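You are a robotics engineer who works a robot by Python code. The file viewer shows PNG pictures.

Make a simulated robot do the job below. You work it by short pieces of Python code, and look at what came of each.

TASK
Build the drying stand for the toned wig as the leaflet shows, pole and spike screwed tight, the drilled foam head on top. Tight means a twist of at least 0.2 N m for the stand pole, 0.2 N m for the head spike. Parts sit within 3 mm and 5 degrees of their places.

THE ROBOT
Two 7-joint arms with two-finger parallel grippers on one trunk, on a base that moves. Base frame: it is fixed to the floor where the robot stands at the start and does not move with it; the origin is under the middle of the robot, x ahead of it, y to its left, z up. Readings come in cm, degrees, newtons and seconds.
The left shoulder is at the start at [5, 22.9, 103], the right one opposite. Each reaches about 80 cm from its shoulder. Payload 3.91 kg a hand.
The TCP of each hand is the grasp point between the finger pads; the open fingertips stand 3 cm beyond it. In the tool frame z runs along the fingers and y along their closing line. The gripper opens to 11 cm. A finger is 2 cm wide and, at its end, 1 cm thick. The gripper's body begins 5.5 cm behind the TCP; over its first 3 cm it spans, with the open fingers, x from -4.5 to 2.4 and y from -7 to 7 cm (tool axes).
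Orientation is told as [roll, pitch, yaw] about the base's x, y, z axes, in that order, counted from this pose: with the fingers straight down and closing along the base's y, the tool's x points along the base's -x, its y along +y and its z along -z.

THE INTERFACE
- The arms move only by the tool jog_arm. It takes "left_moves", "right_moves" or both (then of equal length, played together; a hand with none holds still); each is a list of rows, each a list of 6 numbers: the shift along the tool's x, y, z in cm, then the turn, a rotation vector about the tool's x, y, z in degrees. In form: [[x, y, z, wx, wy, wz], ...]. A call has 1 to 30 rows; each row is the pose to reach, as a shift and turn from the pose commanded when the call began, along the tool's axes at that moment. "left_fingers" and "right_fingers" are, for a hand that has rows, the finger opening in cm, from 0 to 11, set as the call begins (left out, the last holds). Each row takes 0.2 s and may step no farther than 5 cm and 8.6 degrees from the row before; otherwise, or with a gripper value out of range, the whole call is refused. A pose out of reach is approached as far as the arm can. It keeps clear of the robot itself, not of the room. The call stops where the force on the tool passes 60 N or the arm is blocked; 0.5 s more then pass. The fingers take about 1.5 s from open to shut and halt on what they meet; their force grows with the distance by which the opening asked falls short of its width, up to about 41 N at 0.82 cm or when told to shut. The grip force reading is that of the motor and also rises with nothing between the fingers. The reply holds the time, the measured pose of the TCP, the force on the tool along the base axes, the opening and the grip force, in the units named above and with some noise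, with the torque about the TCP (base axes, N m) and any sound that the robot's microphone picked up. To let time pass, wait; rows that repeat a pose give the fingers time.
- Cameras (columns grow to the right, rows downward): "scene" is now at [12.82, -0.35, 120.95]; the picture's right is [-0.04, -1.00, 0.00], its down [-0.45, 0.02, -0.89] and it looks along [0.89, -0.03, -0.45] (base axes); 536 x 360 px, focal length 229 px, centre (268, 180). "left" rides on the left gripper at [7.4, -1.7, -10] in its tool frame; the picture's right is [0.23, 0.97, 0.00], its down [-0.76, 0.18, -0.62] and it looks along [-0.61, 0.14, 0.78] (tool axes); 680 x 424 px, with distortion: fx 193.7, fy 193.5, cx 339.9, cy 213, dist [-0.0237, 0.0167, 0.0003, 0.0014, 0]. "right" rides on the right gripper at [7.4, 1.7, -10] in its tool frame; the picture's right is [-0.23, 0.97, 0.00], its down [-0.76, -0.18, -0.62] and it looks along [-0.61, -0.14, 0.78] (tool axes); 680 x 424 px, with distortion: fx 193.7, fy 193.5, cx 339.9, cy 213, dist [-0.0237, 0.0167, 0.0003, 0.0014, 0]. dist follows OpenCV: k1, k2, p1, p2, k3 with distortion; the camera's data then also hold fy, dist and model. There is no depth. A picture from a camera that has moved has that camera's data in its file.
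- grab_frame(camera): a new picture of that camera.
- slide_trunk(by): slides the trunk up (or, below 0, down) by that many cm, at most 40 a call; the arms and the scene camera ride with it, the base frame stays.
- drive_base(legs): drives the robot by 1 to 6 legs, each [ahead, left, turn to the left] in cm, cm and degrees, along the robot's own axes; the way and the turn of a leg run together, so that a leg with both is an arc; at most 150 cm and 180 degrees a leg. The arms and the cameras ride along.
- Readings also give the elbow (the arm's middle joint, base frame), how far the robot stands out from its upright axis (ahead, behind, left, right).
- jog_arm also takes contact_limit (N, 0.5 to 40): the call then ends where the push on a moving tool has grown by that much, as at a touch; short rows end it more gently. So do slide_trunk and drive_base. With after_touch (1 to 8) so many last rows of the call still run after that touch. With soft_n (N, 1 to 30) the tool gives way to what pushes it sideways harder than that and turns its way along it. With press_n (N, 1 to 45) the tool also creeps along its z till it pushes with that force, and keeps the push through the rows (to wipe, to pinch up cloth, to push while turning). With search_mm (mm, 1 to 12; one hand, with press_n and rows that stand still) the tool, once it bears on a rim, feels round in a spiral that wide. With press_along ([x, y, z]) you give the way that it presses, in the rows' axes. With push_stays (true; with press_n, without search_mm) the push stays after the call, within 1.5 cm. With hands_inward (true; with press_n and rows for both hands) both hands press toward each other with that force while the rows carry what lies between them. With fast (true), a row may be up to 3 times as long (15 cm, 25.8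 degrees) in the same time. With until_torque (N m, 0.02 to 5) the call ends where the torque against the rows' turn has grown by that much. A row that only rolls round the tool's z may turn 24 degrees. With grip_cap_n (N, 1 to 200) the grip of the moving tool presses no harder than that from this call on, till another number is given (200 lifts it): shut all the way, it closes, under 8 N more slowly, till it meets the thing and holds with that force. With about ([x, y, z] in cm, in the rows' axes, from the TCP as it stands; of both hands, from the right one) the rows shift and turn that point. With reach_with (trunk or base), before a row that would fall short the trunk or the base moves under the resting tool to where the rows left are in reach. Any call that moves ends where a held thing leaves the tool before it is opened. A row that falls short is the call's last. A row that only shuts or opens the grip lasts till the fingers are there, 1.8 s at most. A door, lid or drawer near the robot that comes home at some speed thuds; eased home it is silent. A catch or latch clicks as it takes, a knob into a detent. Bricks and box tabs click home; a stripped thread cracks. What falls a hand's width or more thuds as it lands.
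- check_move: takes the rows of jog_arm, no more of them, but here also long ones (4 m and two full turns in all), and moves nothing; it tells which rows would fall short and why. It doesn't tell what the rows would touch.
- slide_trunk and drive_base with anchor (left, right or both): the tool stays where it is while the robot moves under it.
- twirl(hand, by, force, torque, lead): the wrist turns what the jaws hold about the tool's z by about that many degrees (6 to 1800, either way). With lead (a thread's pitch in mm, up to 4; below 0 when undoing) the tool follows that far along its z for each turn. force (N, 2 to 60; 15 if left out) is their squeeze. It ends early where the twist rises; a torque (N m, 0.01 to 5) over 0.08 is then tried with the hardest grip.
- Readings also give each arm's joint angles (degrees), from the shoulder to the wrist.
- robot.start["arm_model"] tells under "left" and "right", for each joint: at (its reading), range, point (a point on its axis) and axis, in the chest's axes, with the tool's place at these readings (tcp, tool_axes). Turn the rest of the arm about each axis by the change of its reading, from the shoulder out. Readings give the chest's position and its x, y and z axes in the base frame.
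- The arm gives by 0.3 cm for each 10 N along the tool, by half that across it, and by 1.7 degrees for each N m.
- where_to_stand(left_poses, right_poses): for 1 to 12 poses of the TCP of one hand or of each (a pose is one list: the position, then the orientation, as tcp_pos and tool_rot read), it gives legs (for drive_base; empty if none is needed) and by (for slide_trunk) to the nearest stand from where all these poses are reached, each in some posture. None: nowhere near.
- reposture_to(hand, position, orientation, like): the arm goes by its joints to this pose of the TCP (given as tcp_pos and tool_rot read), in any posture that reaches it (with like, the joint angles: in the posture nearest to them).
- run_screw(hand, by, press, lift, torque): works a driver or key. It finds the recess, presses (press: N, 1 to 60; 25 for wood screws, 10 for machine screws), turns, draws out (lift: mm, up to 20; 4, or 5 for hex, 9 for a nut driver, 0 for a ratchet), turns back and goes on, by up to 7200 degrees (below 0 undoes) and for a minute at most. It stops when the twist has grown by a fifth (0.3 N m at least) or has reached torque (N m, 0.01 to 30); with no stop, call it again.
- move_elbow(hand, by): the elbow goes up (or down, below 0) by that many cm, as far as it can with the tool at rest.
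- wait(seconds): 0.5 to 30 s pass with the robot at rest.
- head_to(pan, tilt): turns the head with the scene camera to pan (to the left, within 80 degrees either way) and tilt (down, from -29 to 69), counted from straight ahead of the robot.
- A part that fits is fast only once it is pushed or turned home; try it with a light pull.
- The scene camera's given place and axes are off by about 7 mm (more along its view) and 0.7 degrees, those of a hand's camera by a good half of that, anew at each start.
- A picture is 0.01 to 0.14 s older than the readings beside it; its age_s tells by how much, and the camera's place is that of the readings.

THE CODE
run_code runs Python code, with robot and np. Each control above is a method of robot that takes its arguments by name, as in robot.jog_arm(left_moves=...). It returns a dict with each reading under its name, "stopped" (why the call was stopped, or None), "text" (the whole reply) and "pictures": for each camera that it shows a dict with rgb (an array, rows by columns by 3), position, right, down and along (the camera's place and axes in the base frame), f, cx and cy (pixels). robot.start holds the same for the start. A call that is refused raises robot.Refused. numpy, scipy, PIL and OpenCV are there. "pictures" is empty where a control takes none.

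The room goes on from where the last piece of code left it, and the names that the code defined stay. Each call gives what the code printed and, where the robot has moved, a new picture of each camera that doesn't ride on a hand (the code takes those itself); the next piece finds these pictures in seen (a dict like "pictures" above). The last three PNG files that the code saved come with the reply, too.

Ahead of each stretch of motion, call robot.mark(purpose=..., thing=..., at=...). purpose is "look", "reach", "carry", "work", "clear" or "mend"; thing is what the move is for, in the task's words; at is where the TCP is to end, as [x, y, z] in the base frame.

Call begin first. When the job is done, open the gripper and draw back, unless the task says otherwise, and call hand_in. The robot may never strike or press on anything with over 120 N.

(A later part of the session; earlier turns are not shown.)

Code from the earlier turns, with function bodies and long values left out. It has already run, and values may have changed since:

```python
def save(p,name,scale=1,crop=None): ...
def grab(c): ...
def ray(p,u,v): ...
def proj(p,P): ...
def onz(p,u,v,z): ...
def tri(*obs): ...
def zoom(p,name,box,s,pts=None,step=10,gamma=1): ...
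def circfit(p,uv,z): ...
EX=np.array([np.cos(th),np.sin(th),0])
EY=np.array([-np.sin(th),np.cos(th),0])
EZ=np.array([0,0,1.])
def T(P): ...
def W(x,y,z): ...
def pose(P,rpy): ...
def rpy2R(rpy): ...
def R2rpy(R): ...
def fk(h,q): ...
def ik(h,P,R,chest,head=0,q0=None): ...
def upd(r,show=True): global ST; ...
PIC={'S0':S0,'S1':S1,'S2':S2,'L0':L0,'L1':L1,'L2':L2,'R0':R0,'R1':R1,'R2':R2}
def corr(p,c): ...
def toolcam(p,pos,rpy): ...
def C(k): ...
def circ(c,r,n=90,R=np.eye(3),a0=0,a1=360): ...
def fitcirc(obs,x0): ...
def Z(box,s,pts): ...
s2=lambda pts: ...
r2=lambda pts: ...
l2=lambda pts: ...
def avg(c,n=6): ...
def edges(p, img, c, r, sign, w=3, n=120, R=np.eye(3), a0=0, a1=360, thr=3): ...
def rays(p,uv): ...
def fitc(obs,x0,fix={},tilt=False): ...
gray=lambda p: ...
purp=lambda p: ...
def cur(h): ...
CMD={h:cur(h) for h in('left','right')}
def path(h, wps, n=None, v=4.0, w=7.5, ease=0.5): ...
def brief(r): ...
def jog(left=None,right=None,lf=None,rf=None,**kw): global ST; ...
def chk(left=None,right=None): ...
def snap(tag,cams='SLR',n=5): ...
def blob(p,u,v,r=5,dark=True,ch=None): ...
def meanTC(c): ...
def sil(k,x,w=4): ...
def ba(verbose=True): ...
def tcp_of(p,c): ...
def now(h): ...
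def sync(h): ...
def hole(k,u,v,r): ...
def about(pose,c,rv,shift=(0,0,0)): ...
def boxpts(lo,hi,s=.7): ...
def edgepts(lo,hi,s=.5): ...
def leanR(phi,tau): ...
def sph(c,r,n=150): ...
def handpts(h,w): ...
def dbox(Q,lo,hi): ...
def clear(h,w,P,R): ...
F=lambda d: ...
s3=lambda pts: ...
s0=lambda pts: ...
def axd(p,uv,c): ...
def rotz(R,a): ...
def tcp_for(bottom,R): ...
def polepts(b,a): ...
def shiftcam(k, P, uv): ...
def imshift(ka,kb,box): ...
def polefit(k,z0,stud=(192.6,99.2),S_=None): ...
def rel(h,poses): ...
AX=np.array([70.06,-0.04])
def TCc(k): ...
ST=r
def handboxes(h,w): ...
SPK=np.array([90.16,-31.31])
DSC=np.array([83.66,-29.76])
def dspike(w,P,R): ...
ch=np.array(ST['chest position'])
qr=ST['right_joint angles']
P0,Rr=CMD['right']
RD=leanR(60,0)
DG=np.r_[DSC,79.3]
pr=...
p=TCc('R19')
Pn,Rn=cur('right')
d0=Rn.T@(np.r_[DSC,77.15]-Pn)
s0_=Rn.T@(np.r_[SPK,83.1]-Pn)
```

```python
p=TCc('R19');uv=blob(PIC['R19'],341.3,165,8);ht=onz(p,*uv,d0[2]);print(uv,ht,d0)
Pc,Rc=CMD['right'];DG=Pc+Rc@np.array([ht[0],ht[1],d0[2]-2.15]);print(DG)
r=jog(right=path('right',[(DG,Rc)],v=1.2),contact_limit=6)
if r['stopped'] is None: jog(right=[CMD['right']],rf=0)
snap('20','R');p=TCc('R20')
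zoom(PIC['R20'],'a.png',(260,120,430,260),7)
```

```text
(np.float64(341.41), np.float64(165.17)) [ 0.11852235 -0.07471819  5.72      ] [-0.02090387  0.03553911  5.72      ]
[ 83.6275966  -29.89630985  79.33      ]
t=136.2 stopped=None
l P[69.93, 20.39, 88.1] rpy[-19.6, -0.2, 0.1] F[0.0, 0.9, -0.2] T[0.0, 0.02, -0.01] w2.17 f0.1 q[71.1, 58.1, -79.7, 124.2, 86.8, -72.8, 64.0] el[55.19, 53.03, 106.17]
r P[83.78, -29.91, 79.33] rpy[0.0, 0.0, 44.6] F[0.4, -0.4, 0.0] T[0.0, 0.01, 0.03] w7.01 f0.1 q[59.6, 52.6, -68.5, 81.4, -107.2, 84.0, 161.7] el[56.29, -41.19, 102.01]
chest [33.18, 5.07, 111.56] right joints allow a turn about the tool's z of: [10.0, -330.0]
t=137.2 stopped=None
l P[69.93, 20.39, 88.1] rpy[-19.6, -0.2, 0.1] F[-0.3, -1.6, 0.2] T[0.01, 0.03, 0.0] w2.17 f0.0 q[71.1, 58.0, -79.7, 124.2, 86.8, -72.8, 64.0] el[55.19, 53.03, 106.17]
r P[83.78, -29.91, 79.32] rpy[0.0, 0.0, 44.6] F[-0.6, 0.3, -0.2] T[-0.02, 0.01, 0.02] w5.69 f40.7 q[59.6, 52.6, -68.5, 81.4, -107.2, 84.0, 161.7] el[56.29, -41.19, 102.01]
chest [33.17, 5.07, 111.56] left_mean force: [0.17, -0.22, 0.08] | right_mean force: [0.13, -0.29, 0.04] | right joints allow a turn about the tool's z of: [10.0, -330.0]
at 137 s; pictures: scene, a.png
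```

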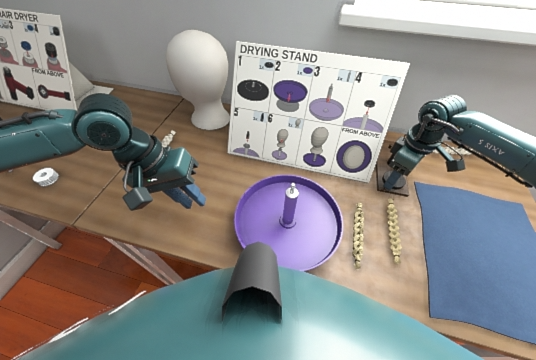

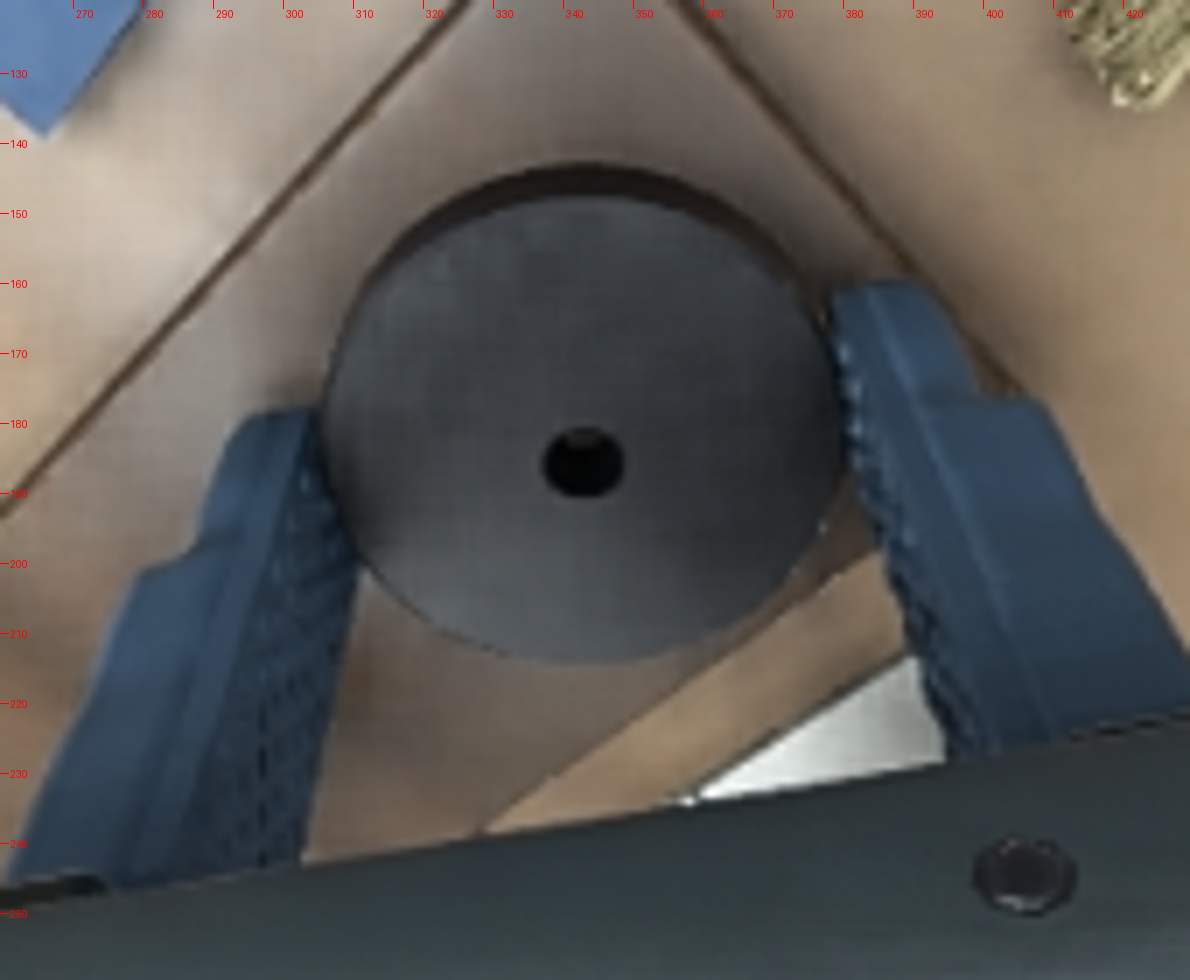

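```python
p=TCc('R20')
x,er=fitc([(p,Z((260,120),7,[(323,420),(350,320),(440,230),(585,195),(730,232),(820,320),(845,420),(810,545),(720,630),(590,664),(470,637),(375,570)]))],[0,0,2.1,2.85],fix={3:2.85});print(x,er)
uv=blob(PIC['R20'],342.9,185.6,9);DH_t=onz(p,*uv,x[2]);print(DH_t)
AX=np.array([69.9,-0.03])
Pc,Rc=CMD['right'];RS=rpy2R([0,0,150]);hov=np.r_[AX,96.4]-RS@[DH_t[0],DH_t[1],0]
pr=[(Pc+EZ*.5,Rc),(Pc+EZ*1.4,Rc)];CMDs=CMD['right'];CMD['right']=pr[-1]
pr+=path('right',[(Pc+EZ*5-EX*.8,rpy2R([0,0,50])),(W(79,0,94),rpy2R([0,0,95])),(W(71,13,97.3),rpy2R([0,0,135])),(hov,RS)],v=3,ease=.3);CMD['right']=CMDs
for P,R in pr:print(T(P),clear('right',5.7,P,R)['leaf'],dspike(5.7,P,R),round(np.linalg.norm(P[:2]-AX),1))
chk(right=pr)
robot.mark(purpose='carry',thing='neck disc',at=[*AX,92.8])
r=jog(right=pr)
snap('21')
zoom(PIC['R21'],'a.png',(260,100,430,240),7);zoom(PIC['S21'],'b.png',(255,140,335,240),11);zoom(PIC['L21'],'c.png',(0,40,240,160),6)
```

```text
[0.135 0.04  2.183 2.85  0.    0.   ] 0.016
[0.0285217  0.02400625 2.183     ]
[88.59 -6.31 79.83] 3.1 1.7 32.9
[88.59 -6.31 80.73] 3.4 1.8 32.9
[88.17 -6.33 82.93] 4.1 2.2 32.6
[87.56 -6.28 84.91] 4.5 3.1 32.2
[86.61 -5.95 86.74] 5.5 4.2 31.3
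[85.31 -5.25 88.55] 5.6 6.0 30.0
[83.74 -4.21 90.26] 6.0 8.3 28.2
[82.02 -2.87 91.81] 7.5 10.7 26.2
[80.28 -1.33 93.14] 9.4 13.4 23.9
[78.71  0.34 94.18] 11.3 16.0 21.7
[77.18  2.44 95.13] 13.1 18.8 19.1
[75.62  5.   95.99] 15.1 22.1 16.1
[74.06  7.74 96.68] 17.0 25.5 12.9
[72.53 10.43 97.13] 18.8 28.7 9.8
[71.08 12.87 97.3 ] 20.4 30.6 7.0
[69.72 15.04 97.17] 21.8 31.9 4.4
[68.45 17.03 96.83] 23.0 33.2 2.1
[67.31 18.8  96.4 ] 23.6 34.5 0.0
every row is in reach
t=141.3 stopped=None
l P[69.93, 20.37, 88.11] rpy[-19.6, -0.2, 0.1] F[-0.4, 0.3, -0.9] T[-0.02, -0.02, 0.01] w2.17 f0.0 q[71.4, 58.1, -79.7, 124.3, 87.1, -73.0, 64.1] el[55.19, 53.03, 106.17]
r P[69.93, 0.01, 96.29] rpy[-0.2, -0.1, 150.2] F[-0.1, 0.4, 0.2] T[0.01, -0.01, 0.01] w5.69 f40.6 q[88.6, 26.0, -80.9, 114.1, -87.7, 98.0, 118.0] el[67.1, -29.43, 110.81]
chest [33.17, 5.01, 111.4] right joints allow a turn about the tool's z of: [50.0, -290.0]
at 141 s; pictures: scene, a.png, b.png, c.png
```

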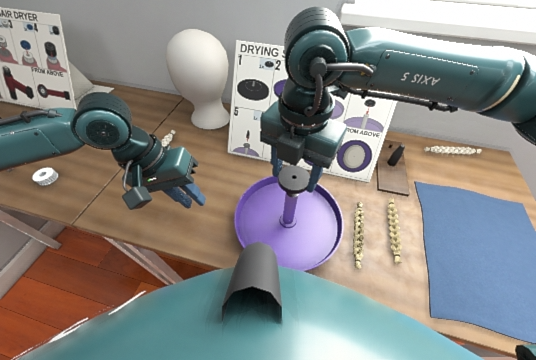

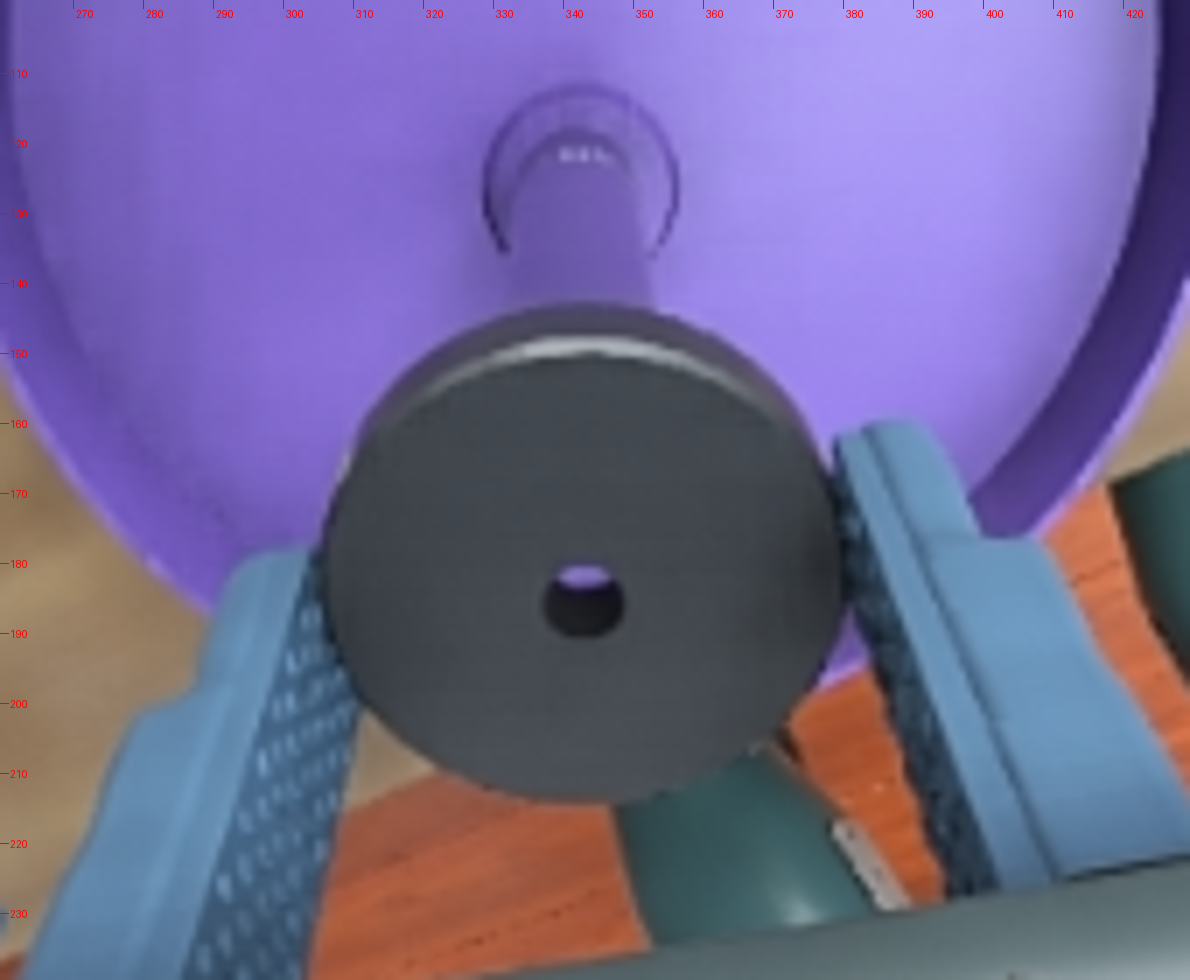

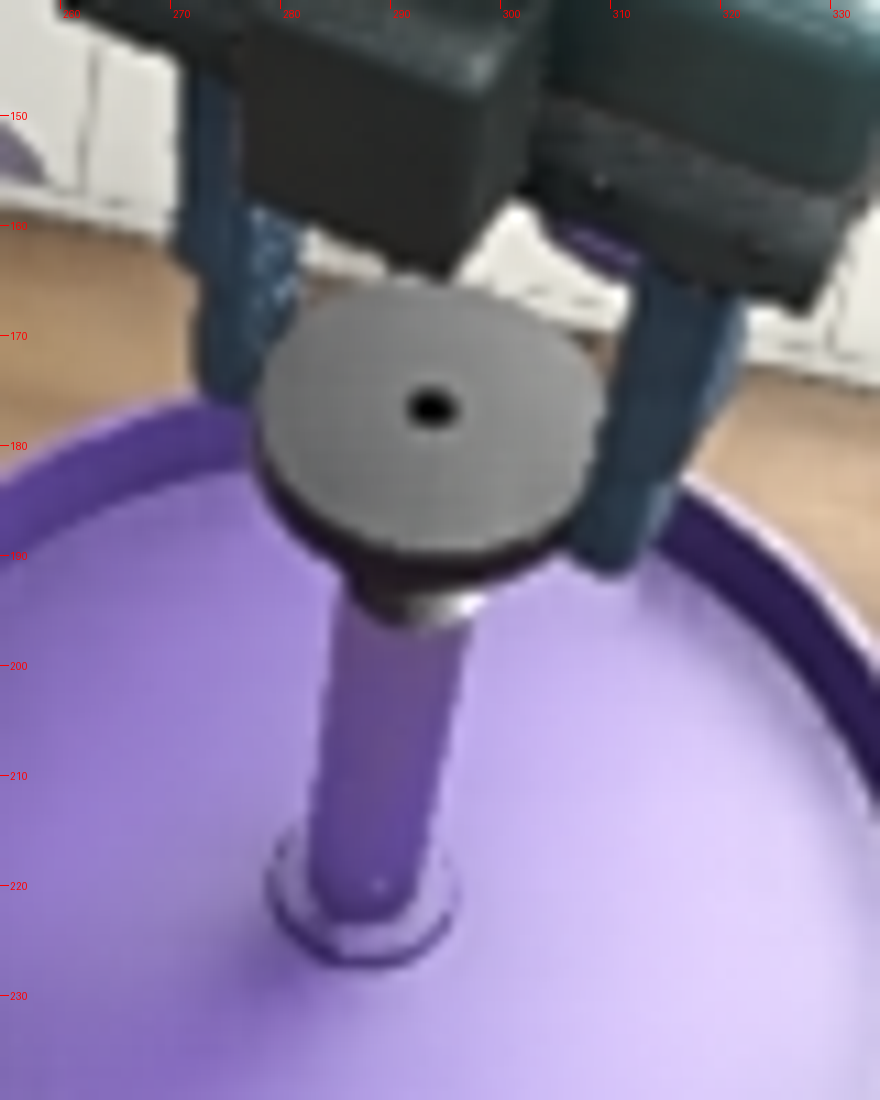

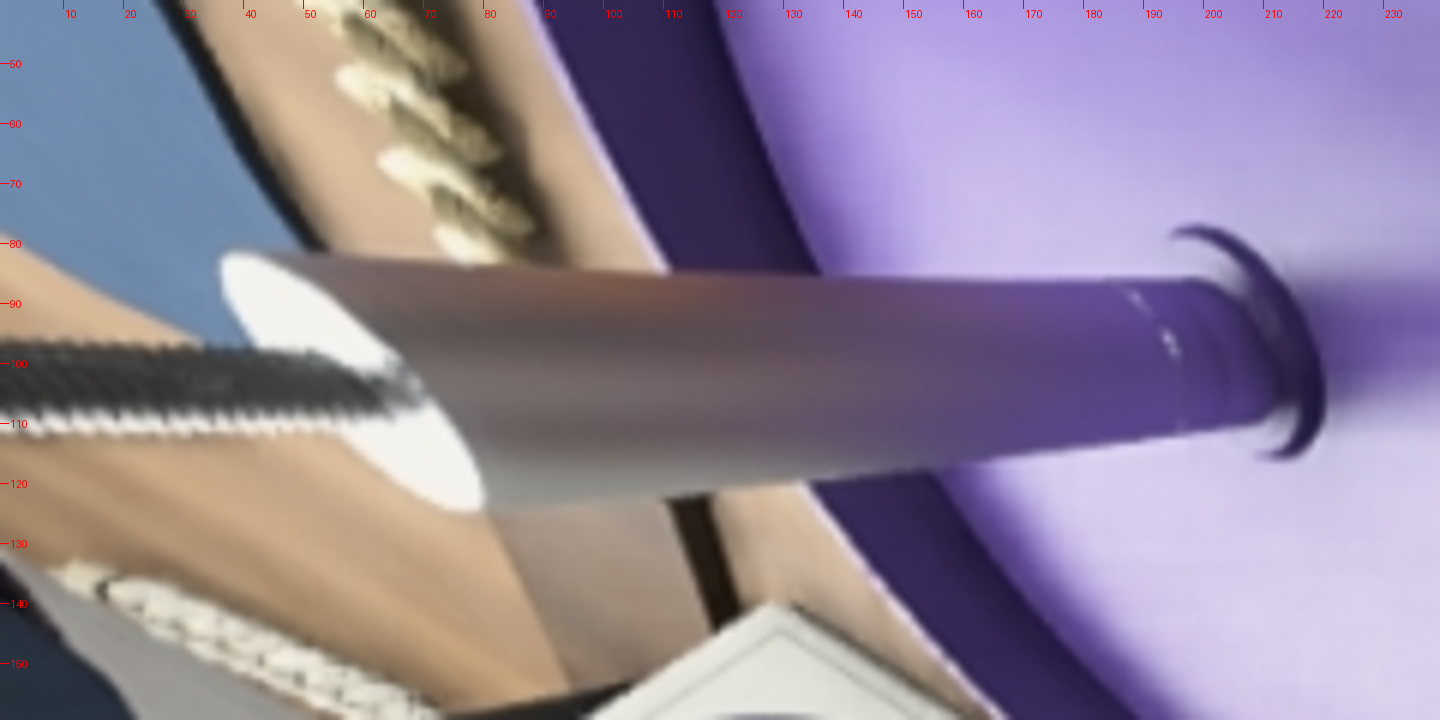

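```python
def sh_center(k,z=89.45):
    p=C(k);x=np.r_[70,0,z,1.207];return fitc([(p,edges(p,gray(p),x[:3],1.207,-1,w=2,a0=80,a1=280,n=40))],x,fix={2:z,3:1.207})[0][:2]
uv=blob(PIC['S19'],292.5,184,2,dark=False);print(uv,onz(C('S19'),*uv,92.05),sh_center('S19'))
uv=blob(PIC['S21'],293.8,176.6,4);print(uv,onz(C('S21'),*uv,94.11))
print(imshift('S19','S21',(330,195,420,275)),proj(C('S21'),[70,-20,75])-proj(C('S19'),[70,-20,75]))
p=TCc('R21');Pn,Rn=cur('right')
x,_=fitc([(p,Z((260,100),7,[(508,200),(522,160),(548,137),(575,129),(605,138),(628,162),(638,195)]))],[0,0,17.8,1.207],fix={2:Pn[2]-78.45,3:1.207});print(x,Pn+Rn@x[:3])
p=TCc('R18');x,_=fitc([(p,Z((260,120),7,[(493,200),(510,162),(540,135),(575,126),(615,138),(640,165),(652,200)]))],[0,0,9.5,1.207],fix={2:9.55,3:1.207});print(x)
```

```text
(np.float64(292.73), np.float64(184.09)) [69.90623874 -0.10726934 92.05      ] [69.858 -0.165]
(np.float64(293.7), np.float64(176.73)) [ 6.98445316e+01 -9.09444930e-02  9.41100000e+01]
[ 0.4073951  -0.35021016] [[ 0.21525977 -0.33095261]]
[ 2.300e-01 -9.000e-03  1.784e+01  1.207e+00  0.000e+00  0.000e+00] [ 7.01379876e+01 -2.69814586e-02  7.84497658e+01]
[ 0.168 -0.066  9.55   1.207  0.     0.   ]
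at 141 s; pictures: none, as the robot has not moved
```

```python
Pc,Rc=CMD['right'];A=Pc+[.03,-.01,0]
rows=[(A-EZ*z,Rc) for z in [.5,.85,1.1,1.35,1.7,2.2,2.7,3.1,3.4,3.65,3.9,4.1]]
r=jog(right=rows,contact_limit=4)
snap('22')
zoom(PIC['R22'],'a.png',(260,100,430,240),7);zoom(PIC['S22'],'b.png',(255,140,335,240),11);zoom(PIC['L22'],'c.png',(0,40,240,160),6)
```

```text
t=144.1 stopped=stopped in row 12 (right hand): the force on the tool changed by as much as was asked; the commanded pose now lies on the row's line, as far along as the tool got
l P[69.92, 20.39, 88.1] rpy[-19.6, -0.2, 0.1] F[0.3, 0.0, 0.3] T[-0.01, -0.05, -0.01] w2.17 f0.0 q[71.4, 58.1, -79.7, 124.3, 87.1, -73.0, 64.1] el[55.32, 53.21, 105.84]
r P[70.01, 0.04, 92.81] rpy[-0.2, -0.2, 150.3] F[-0.1, 1.1, 0.9] T[0.0, -0.01, -0.02] w5.69 f40.7 q[85.1, 26.4, -83.9, 114.4, -92.4, 95.1, 117.6] el[66.93, -29.78, 109.09]
chest [33.16, 5.03, 111.39] right joints allow a turn about the tool's z of: [50.0, -290.0] | stopped in row 12 (right hand): the force on the tool changed by as much as was asked; the commanded pose now lies on the row's line, as far along as the tool got
at 144 s; pictures: scene, a.png, b.png, c.png
```

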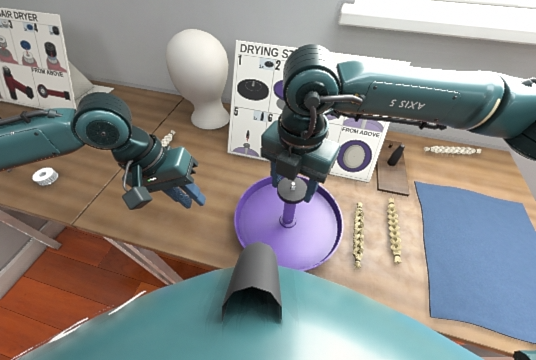

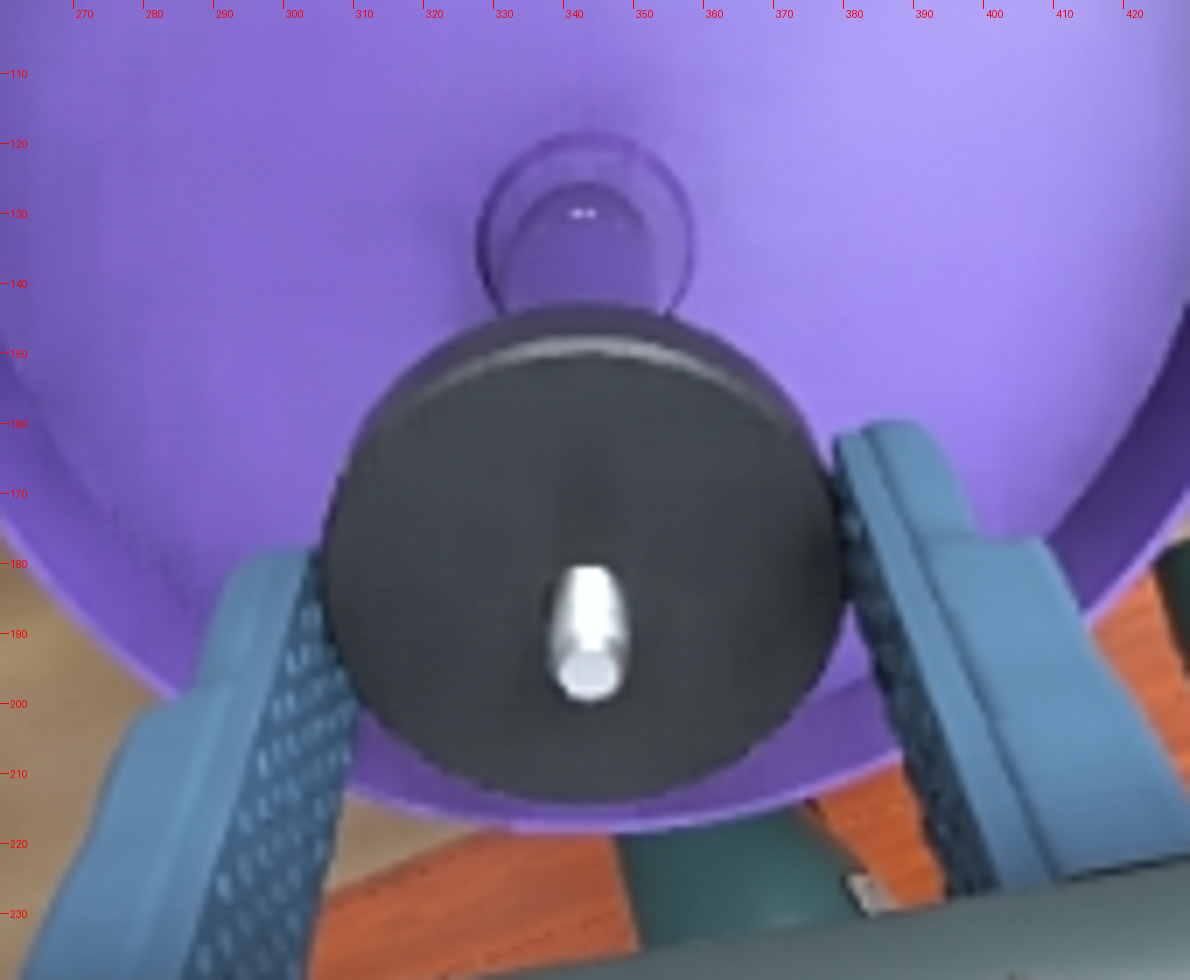

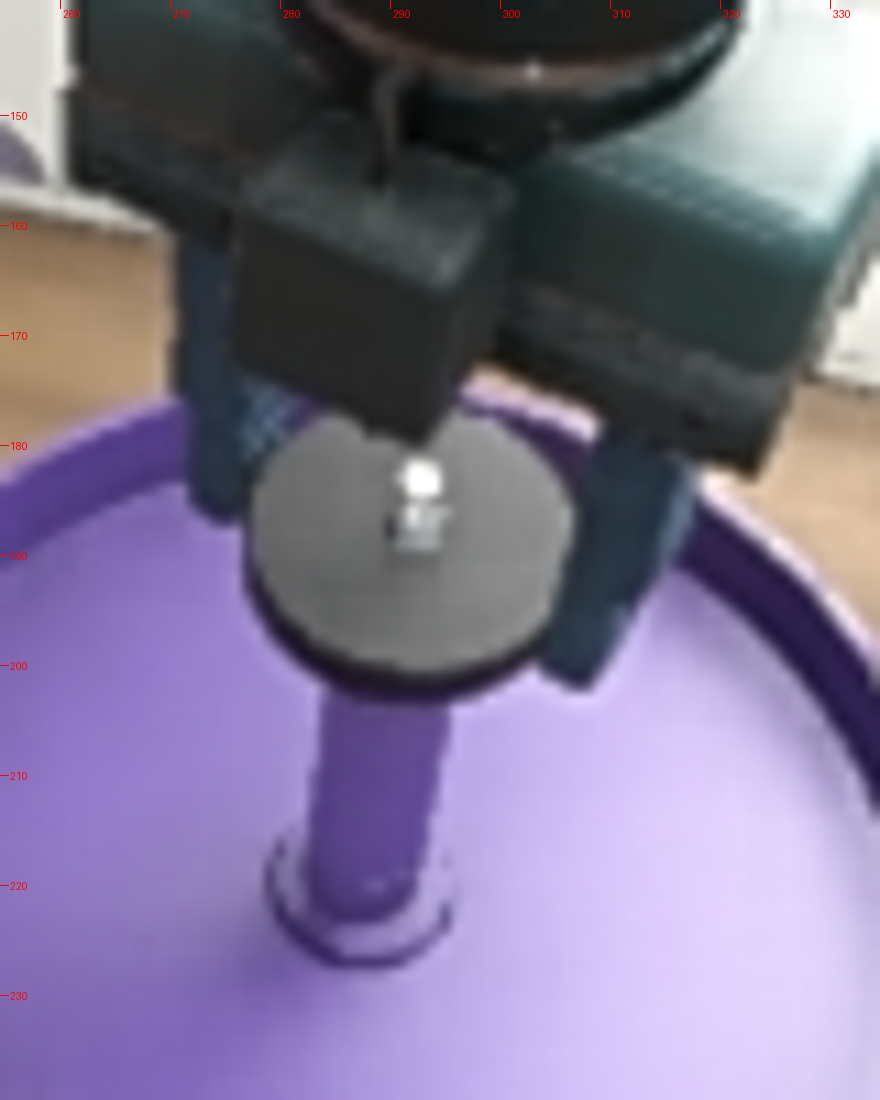

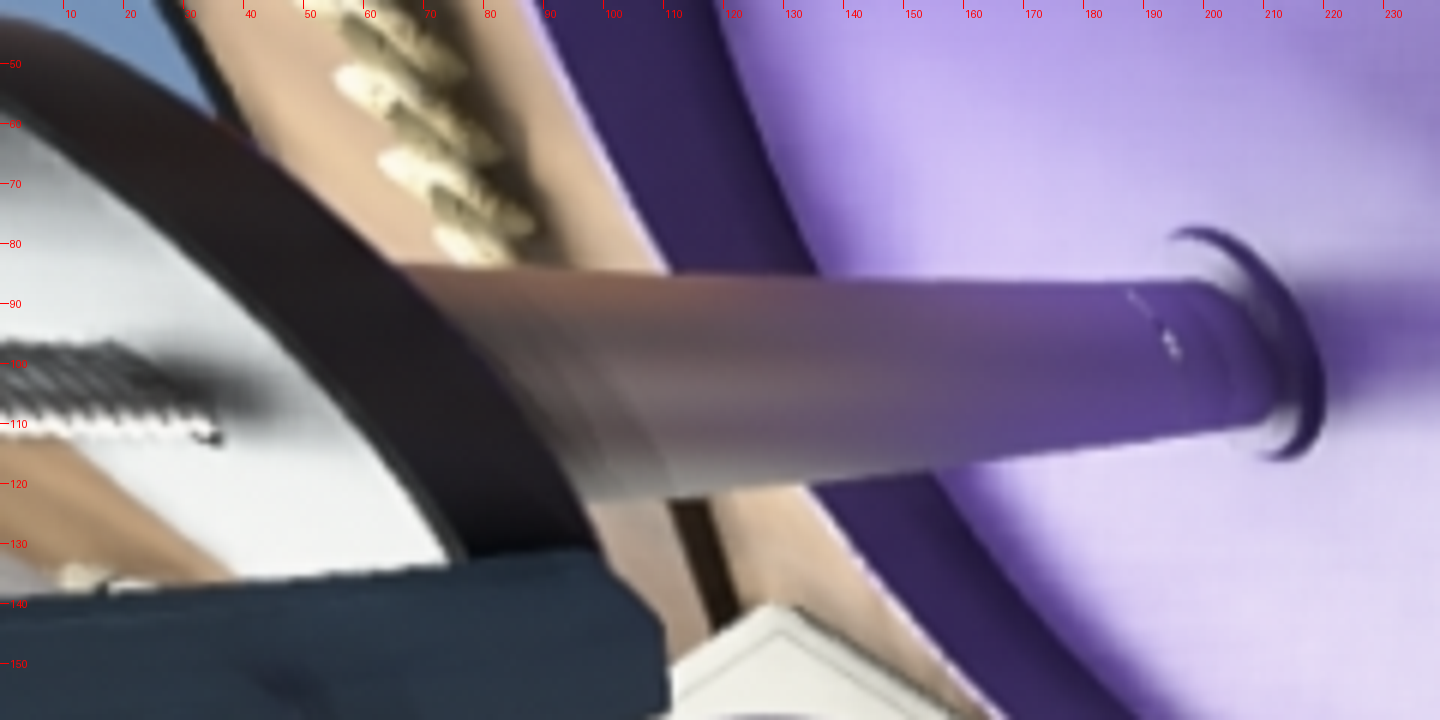

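```python
CMD['right']=cur('right');P0,Rr=CMD['right']
RK=leanR(90,0);KG=np.r_[SPK,79.9];KPRE=KG-EY*2.2+EZ*4.6
pr=[(P0,Rr)]*2+path('right',[(P0+Rr[:,0]*4.5+EZ*1.0,rpy2R([0,0,146])),(W(81,-4,93),rpy2R([0,0,100])),(W(90,-9.3,89),rpy2R([0,0,78])),(KPRE,RK)],v=3,ease=.35)
for P,R in pr:
    X=handpts('right',7.2)@R.T+P;rr=np.linalg.norm(X[:,:2]-AX,axis=1);dp=np.hypot(np.maximum(rr-2.85,0),np.maximum(X[:,2]-90.7,0)).min()
    print(T(P),clear('right',7.2,P,R)['leaf'],clear('right',7.2,P,R)['sill'],dspike(7.2,P,R),round(dp,1))
chk(right=pr)
```

```text
[67.42 18.87 92.81] 21.4 30.0 32.2 0.6
[67.42 18.87 92.81] 21.4 30.0 32.2 0.6
[69.71 18.58 93.39] 19.8 27.9 31.1 0.5
[71.73 17.84 93.79] 18.3 26.0 29.9 1.8
[72.83 16.19 93.79] 17.2 25.2 28.4 3.3
[73.97 13.83 93.75] 15.9 24.5 26.7 4.8
[75.15 10.83 93.69] 14.5 23.8 25.1 7.2
[76.36  7.38 93.6 ] 13.1 23.3 22.7 10.5
[77.62  3.76 93.47] 11.7 22.8 19.0 14.2
[78.93  0.26 93.3 ] 10.3 21.9 15.6 17.6
[80.31 -2.79 93.11] 9.0 20.4 12.9 20.3
[81.96 -5.23 92.76] 8.2 18.7 10.6 22.4
[84.58 -7.44 91.79] 7.1 16.3 8.0 24.6
[87.47 -8.95 90.45] 7.3 13.9 5.3 26.6
[89.9  -9.32 89.07] 6.2 12.2 3.4 27.8
[91.84 -8.94 87.61] 4.6 10.3 2.0 28.4
[93.65 -8.53 86.01] 3.9 8.5 1.9 29.1
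[95.26 -8.11 84.5 ] 3.5 7.1 2.9 29.9
every row is in reach
at 144 s; pictures: scene
```

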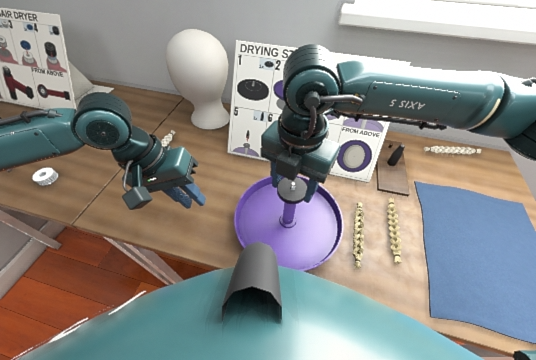

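```python
pr=[(P0,Rr)]*2+path('right',[(P0+Rr[:,0]*3.5+EZ*2.0,rpy2R([0,0,147])),(W(81,-4,93.5),rpy2R([0,0,100])),(W(90,-9.5,89),rpy2R([0,0,78])),(KPRE,RK)],v=3,ease=.35)
robot.mark(purpose='reach',thing='head spike',at=KG.tolist())
r=jog(right=pr,rf=7.4)
snap('23')
p=TCc('R23');Pn,Rn=cur('right');t=lambda X:(np.atleast_2d(X)-Pn)@Rn
zoom(PIC['R23'],'a.png',(260,120,430,260),8,proj(p,t(np.vstack([circ([*SPK,76],1.2,30),circ([*SPK,80.2],1.2,30),circ([*SPK,83.1],.55,16)]))))
zoom(PIC['S23'],'b.png',(220,60,480,280),5)
```

```text
t=148.7 stopped=None
l P[69.91, 20.39, 88.11] rpy[-19.6, -0.2, 0.1] F[-0.1, 0.2, -0.1] T[0.0, 0.06, -0.01] w2.17 f0.0 q[72.1, 58.1, -79.2, 124.5, 87.9, -73.6, 64.3] el[55.29, 53.4, 105.77]
r P[89.38, -33.62, 84.62] rpy[0.1, 0.3, 74.6] F[0.6, 0.3, 0.4] T[-0.03, -0.03, 0.01] w7.36 f0.2 q[79.3, 48.1, -84.8, 63.8, -95.4, 84.5, 121.2] el[59.77, -39.45, 106.73]
chest [33.23, 5.08, 110.71] right joints allow a turn about the tool's z of: [50.0, -290.0]
at 149 s; pictures: scene, a.png, b.png
```

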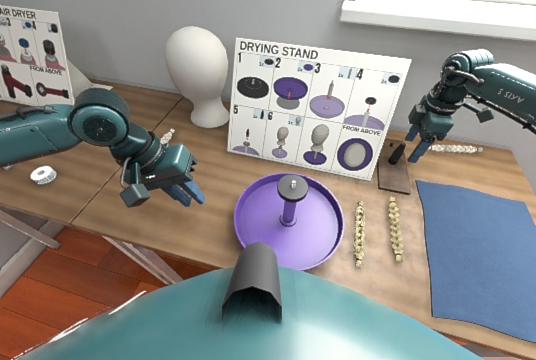

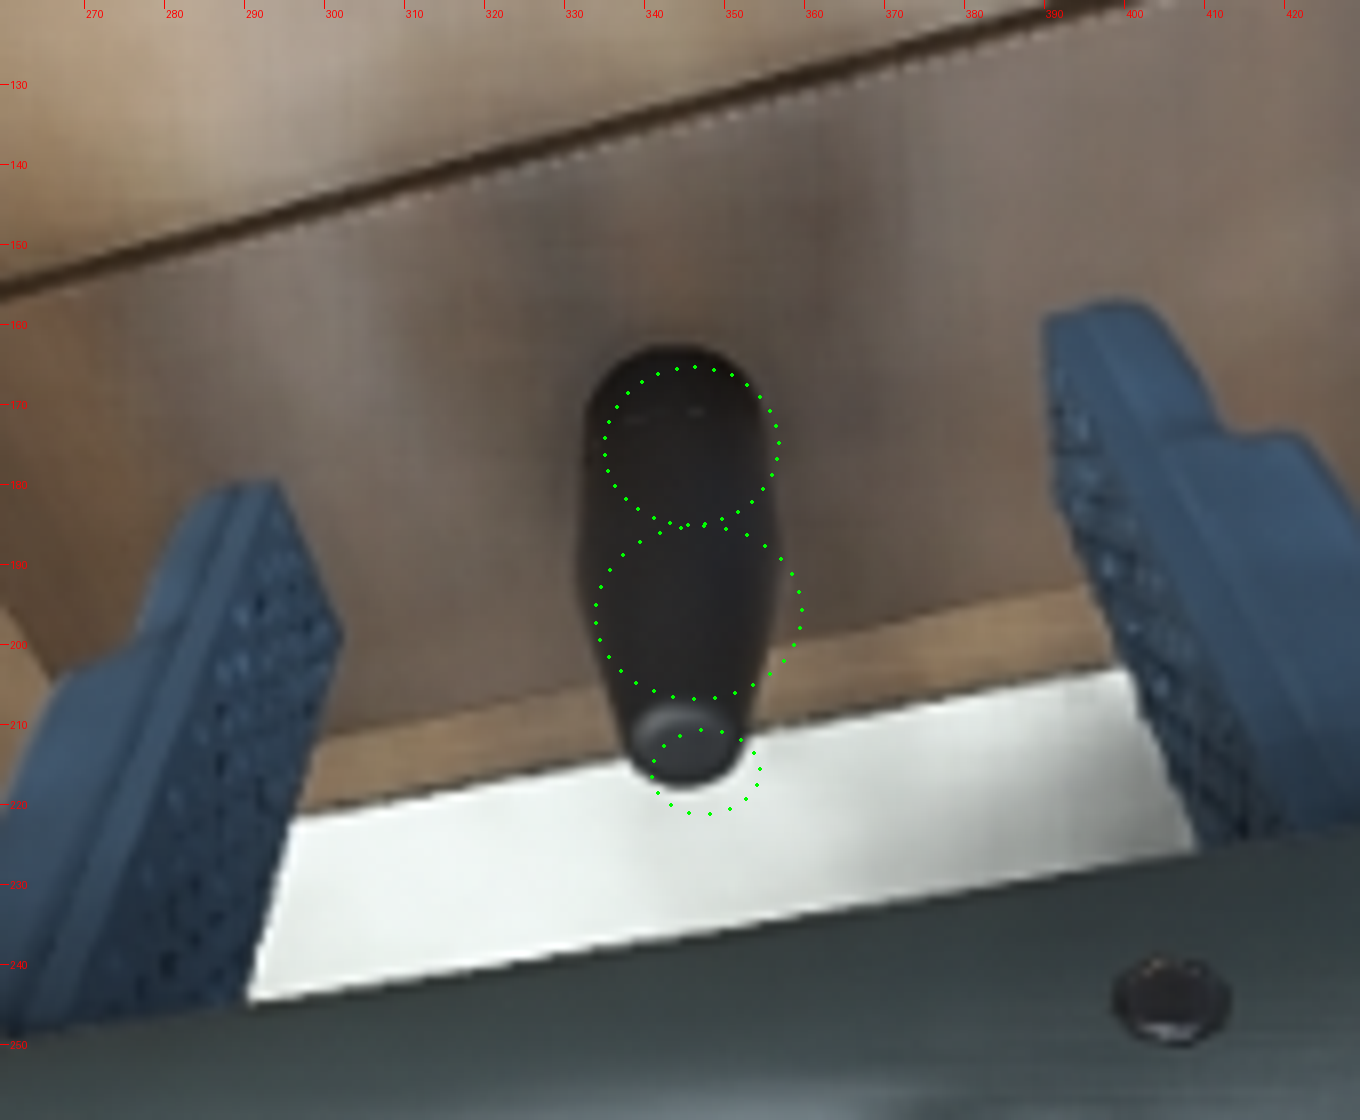

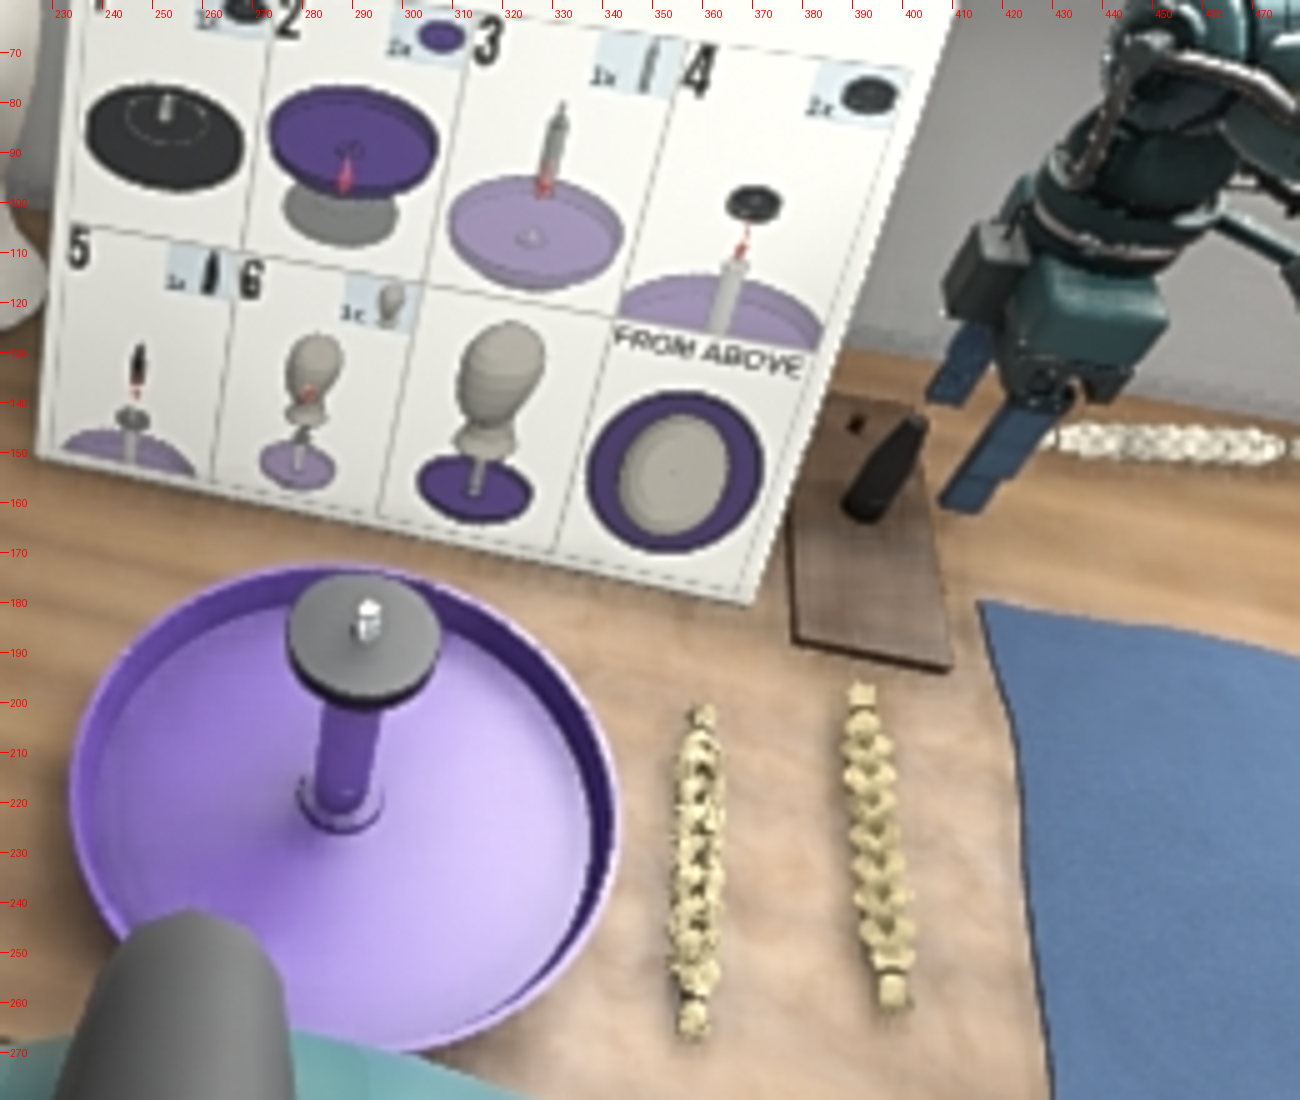

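```python
p=TCc('R23');Pn,Rn=cur('right')
zb=t([*SPK,76])[0,2];zt=t([*SPK,83.1])[0,2]
xb,_=fitc([(p,Z((260,120),8,[(585,415),(600,380),(635,352),(675,344),(715,353),(748,380),(761,412)]))],[-2.2,0,zb,1.2],fix={2:zb});print(xb)
xt,_=fitc([(p,Z((260,120),8,[(629,752),(645,777),(685,790),(722,778),(742,750),(727,713),(685,701),(645,714)]))],[-2.2,0,zt,.55],fix={2:zt});print(xt,t([*SPK,76]),t([*SPK,83.1]))
Pc,Rc=CMD['right'];off=np.array([(xb[0]+xt[0])/2,(xb[1]+xt[1])/2,zb-3.9]);KG=Pc+Rc@off;print(KG)
pr=path('right',[(KG-EY*.5+EZ*1.9,Rc),(KG,Rc)],v=1.3)
print([clear('right',4,P,R)['leaf'] for P,R in pr])
r=jog(right=pr,rf=4.0)
snap('24','R');p=TCc('R24')
zoom(PIC['R24'],'a.png',(280,140,410,260),10,proj(p,np.vstack([circ([0,0,3.9],1.2,30),circ([0,0,-.3],1.2,30),circ([0,0,-3.2],.55,16)])),gamma=.7)
```

```text
[-2.11  -0.329  8.607  1.212  0.     0.   ]
[-2.052 -0.266  1.507  0.571  0.     0.   ] [[-2.4792948  -0.15358185  8.60688154]] [[-2.44211945 -0.14119019  1.50698968]]
[ 90.4145394  -31.50461999  79.79311846]
[np.float64(2.9), np.float64(2.2), np.float64(1.7), np.float64(1.4)]
t=149.8 stopped=None
l P[69.93, 20.39, 88.1] rpy[-19.6, -0.2, 0.1] F[-0.4, 1.0, -0.8] T[0.01, -0.01, 0.01] w2.17 f0.1 q[72.1, 58.1, -79.2, 124.5, 87.9, -73.6, 64.3] el[55.5, 53.29, 105.64]
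r P[90.25, -31.47, 79.96] rpy[0.0, 0.3, 74.0] F[0.3, -0.4, 0.2] T[-0.02, 0.02, -0.01] w3.97 f0.0 q[75.0, 43.3, -85.6, 58.9, -96.6, 79.6, 121.9] el[61.35, -37.79, 104.61]
chest [33.25, 5.07, 110.71] right joints allow a turn about the tool's z of: [50.0, -290.0]
at 150 s; pictures: scene, a.png
```

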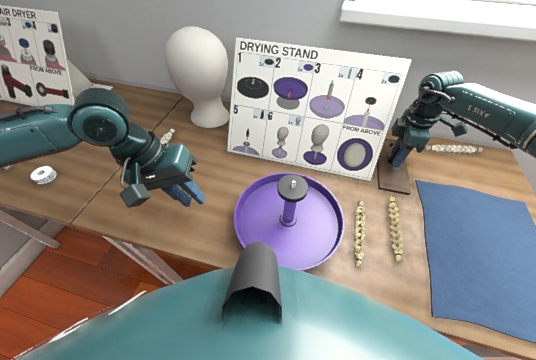

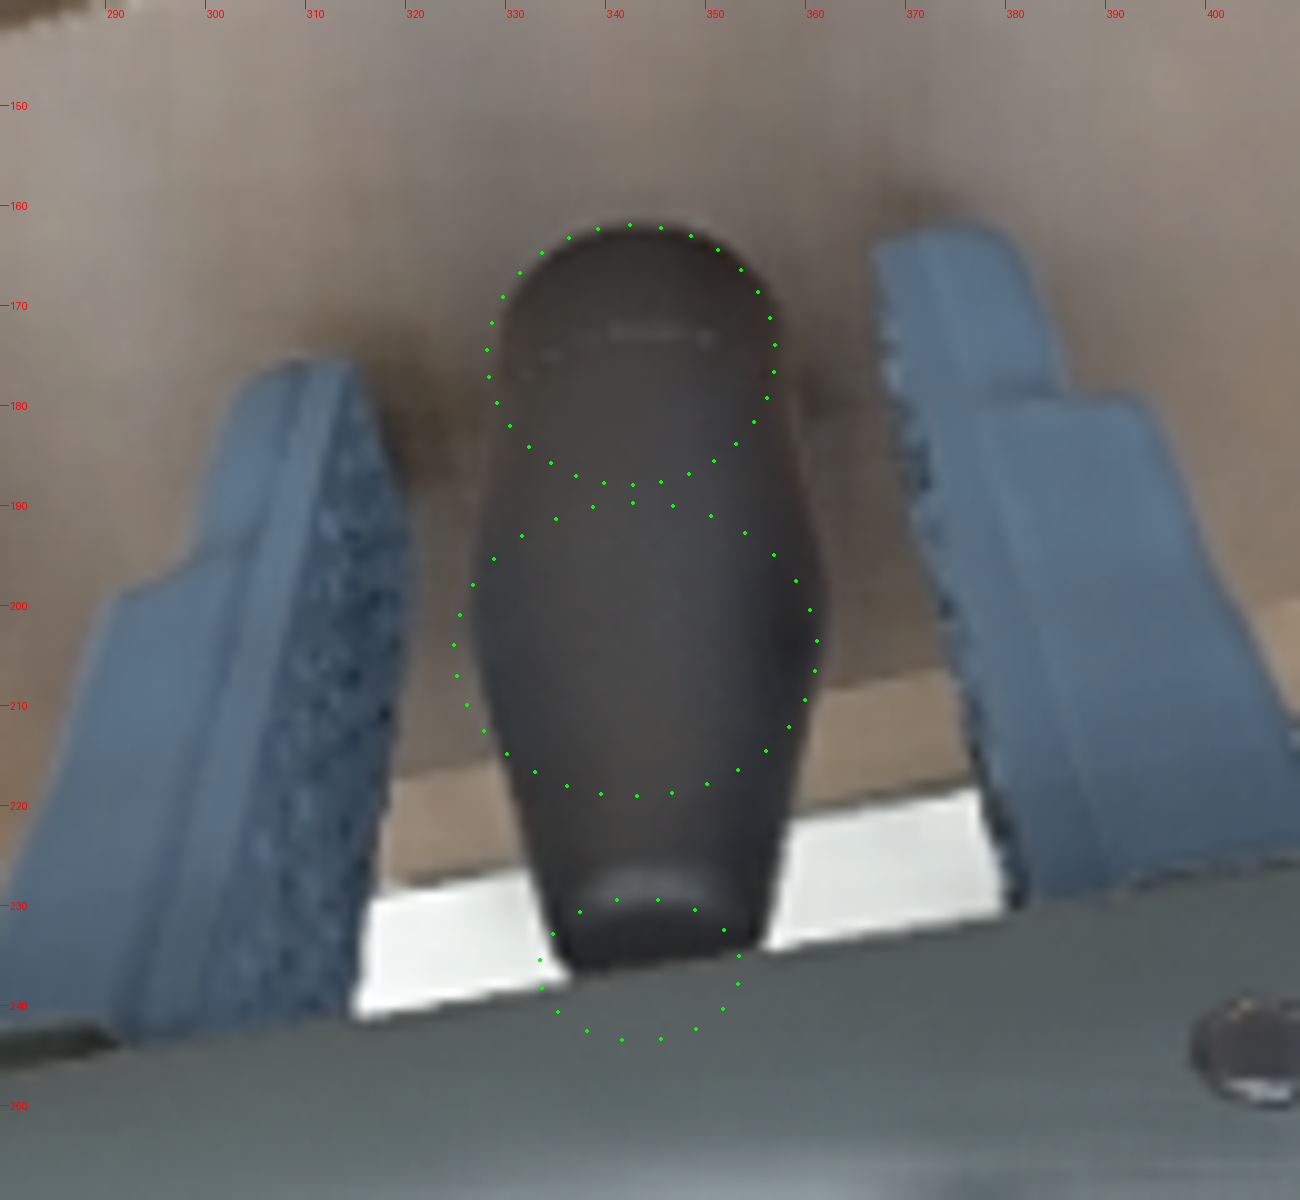

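```python
jog(right=[CMD['right']],rf=0)
snap('25','R');G25=cur('right')
AX=np.array([69.93,-0.03])
Pc,Rc=CMD['right'];RS=rpy2R([0,0,262]);hov=np.r_[AX,92.05+3.95+2.3]
pr=[(Pc+EZ*.5,Rc),(Pc+EZ*1.4,Rc),(Pc+EZ*2.6,Rc)];CMDs=CMD['right'];CMD['right']=pr[-1]
pr+=path('right',[(W(93,-8.3,86),rpy2R([0,0,80])),(W(84,-8,92),rpy2R([0,0,115])),(W(74,5,98),rpy2R([0,0,190])),(hov,RS)],v=3,w=7.6,ease=.2);CMD['right']=CMDs
print(len(pr),[float(clear('right',2.4,P,R)['leaf']) for P,R in pr]);chk(right=pr)
```

```text
t=150.7 stopped=None
l P[69.92, 20.39, 88.1] rpy[-19.6, -0.2, 0.1] F[-0.1, 0.0, -0.2] T[0.0, 0.0, 0.0] w2.17 f0.1 q[72.1, 58.1, -79.2, 124.5, 87.9, -73.6, 64.3] el[55.5, 53.29, 105.64]
r P[90.25, -31.45, 79.96] rpy[0.0, 0.3, 74.1] F[0.5, -1.1, 0.0] T[0.0, 0.0, 0.01] w2.37 f40.7 q[75.0, 43.3, -85.6, 58.9, -96.6, 79.5, 121.9] el[61.35, -37.79, 104.61]
chest [33.24, 5.08, 110.7] left_mean force: [0.0, -0.09, -0.02] | right_mean force: [-0.11, 0.02, 0.04] | right joints allow a turn about the tool's z of: [50.0, -290.0]
29 [1.4, 1.4, 1.4, 2.6, 3.3, 4.5, 5.4, 7.1, 9.0, 10.1, 10.8, 11.5, 12.5, 13.8, 14.5, 15.5, 16.3, 17.2, 18.1, 19.0, 20.0, 20.8, 21.4, 22.0, 22.6, 23.2, 23.8, 24.3, 24.6]
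every row is in reach
at 151 s; pictures: scene
```

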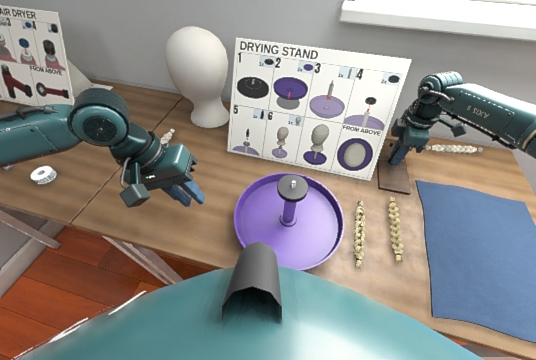

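```python
robot.mark(purpose='carry',thing='head spike',at=[*AX,95.2])
r=jog(right=pr)
snap('26');p=TCc('R26');Pn,Rn=cur('right')
zoom(PIC['R26'],'a.png',(280,110,410,250),9,proj(p,np.vstack([circ([0,0,3.95],1.2,30),t(circ([*AX,92.05],.4,16)),t(circ([*AX,90.63],2.85,40))])),gamma=.7)
zoom(PIC['S26'],'b.png',(255,130,335,230),11)
```

```text
t=156.9 stopped=None
l P[69.92, 20.38, 88.1] rpy[-19.6, -0.2, 0.1] F[-0.6, 0.1, 0.4] T[-0.03, 0.01, 0.04] w2.17 f0.0 q[72.1, 58.1, -78.8, 124.5, 88.1, -74.0, 64.4] el[55.26, 53.33, 105.27]
r P[69.89, 0.05, 98.4] rpy[0.0, -0.1, -98.3] F[-0.4, 0.7, -0.7] T[0.03, 0.0, 0.01] w2.37 f41.4 q[91.0, 25.4, -78.2, 113.1, -84.3, 100.9, 6.7] el[66.91, -29.35, 111.66]
chest [33.19, 5.01, 110.44] right joints allow a turn about the tool's z of: [170.0, -170.0]
at 157 s; pictures: scene, a.png, b.png
```

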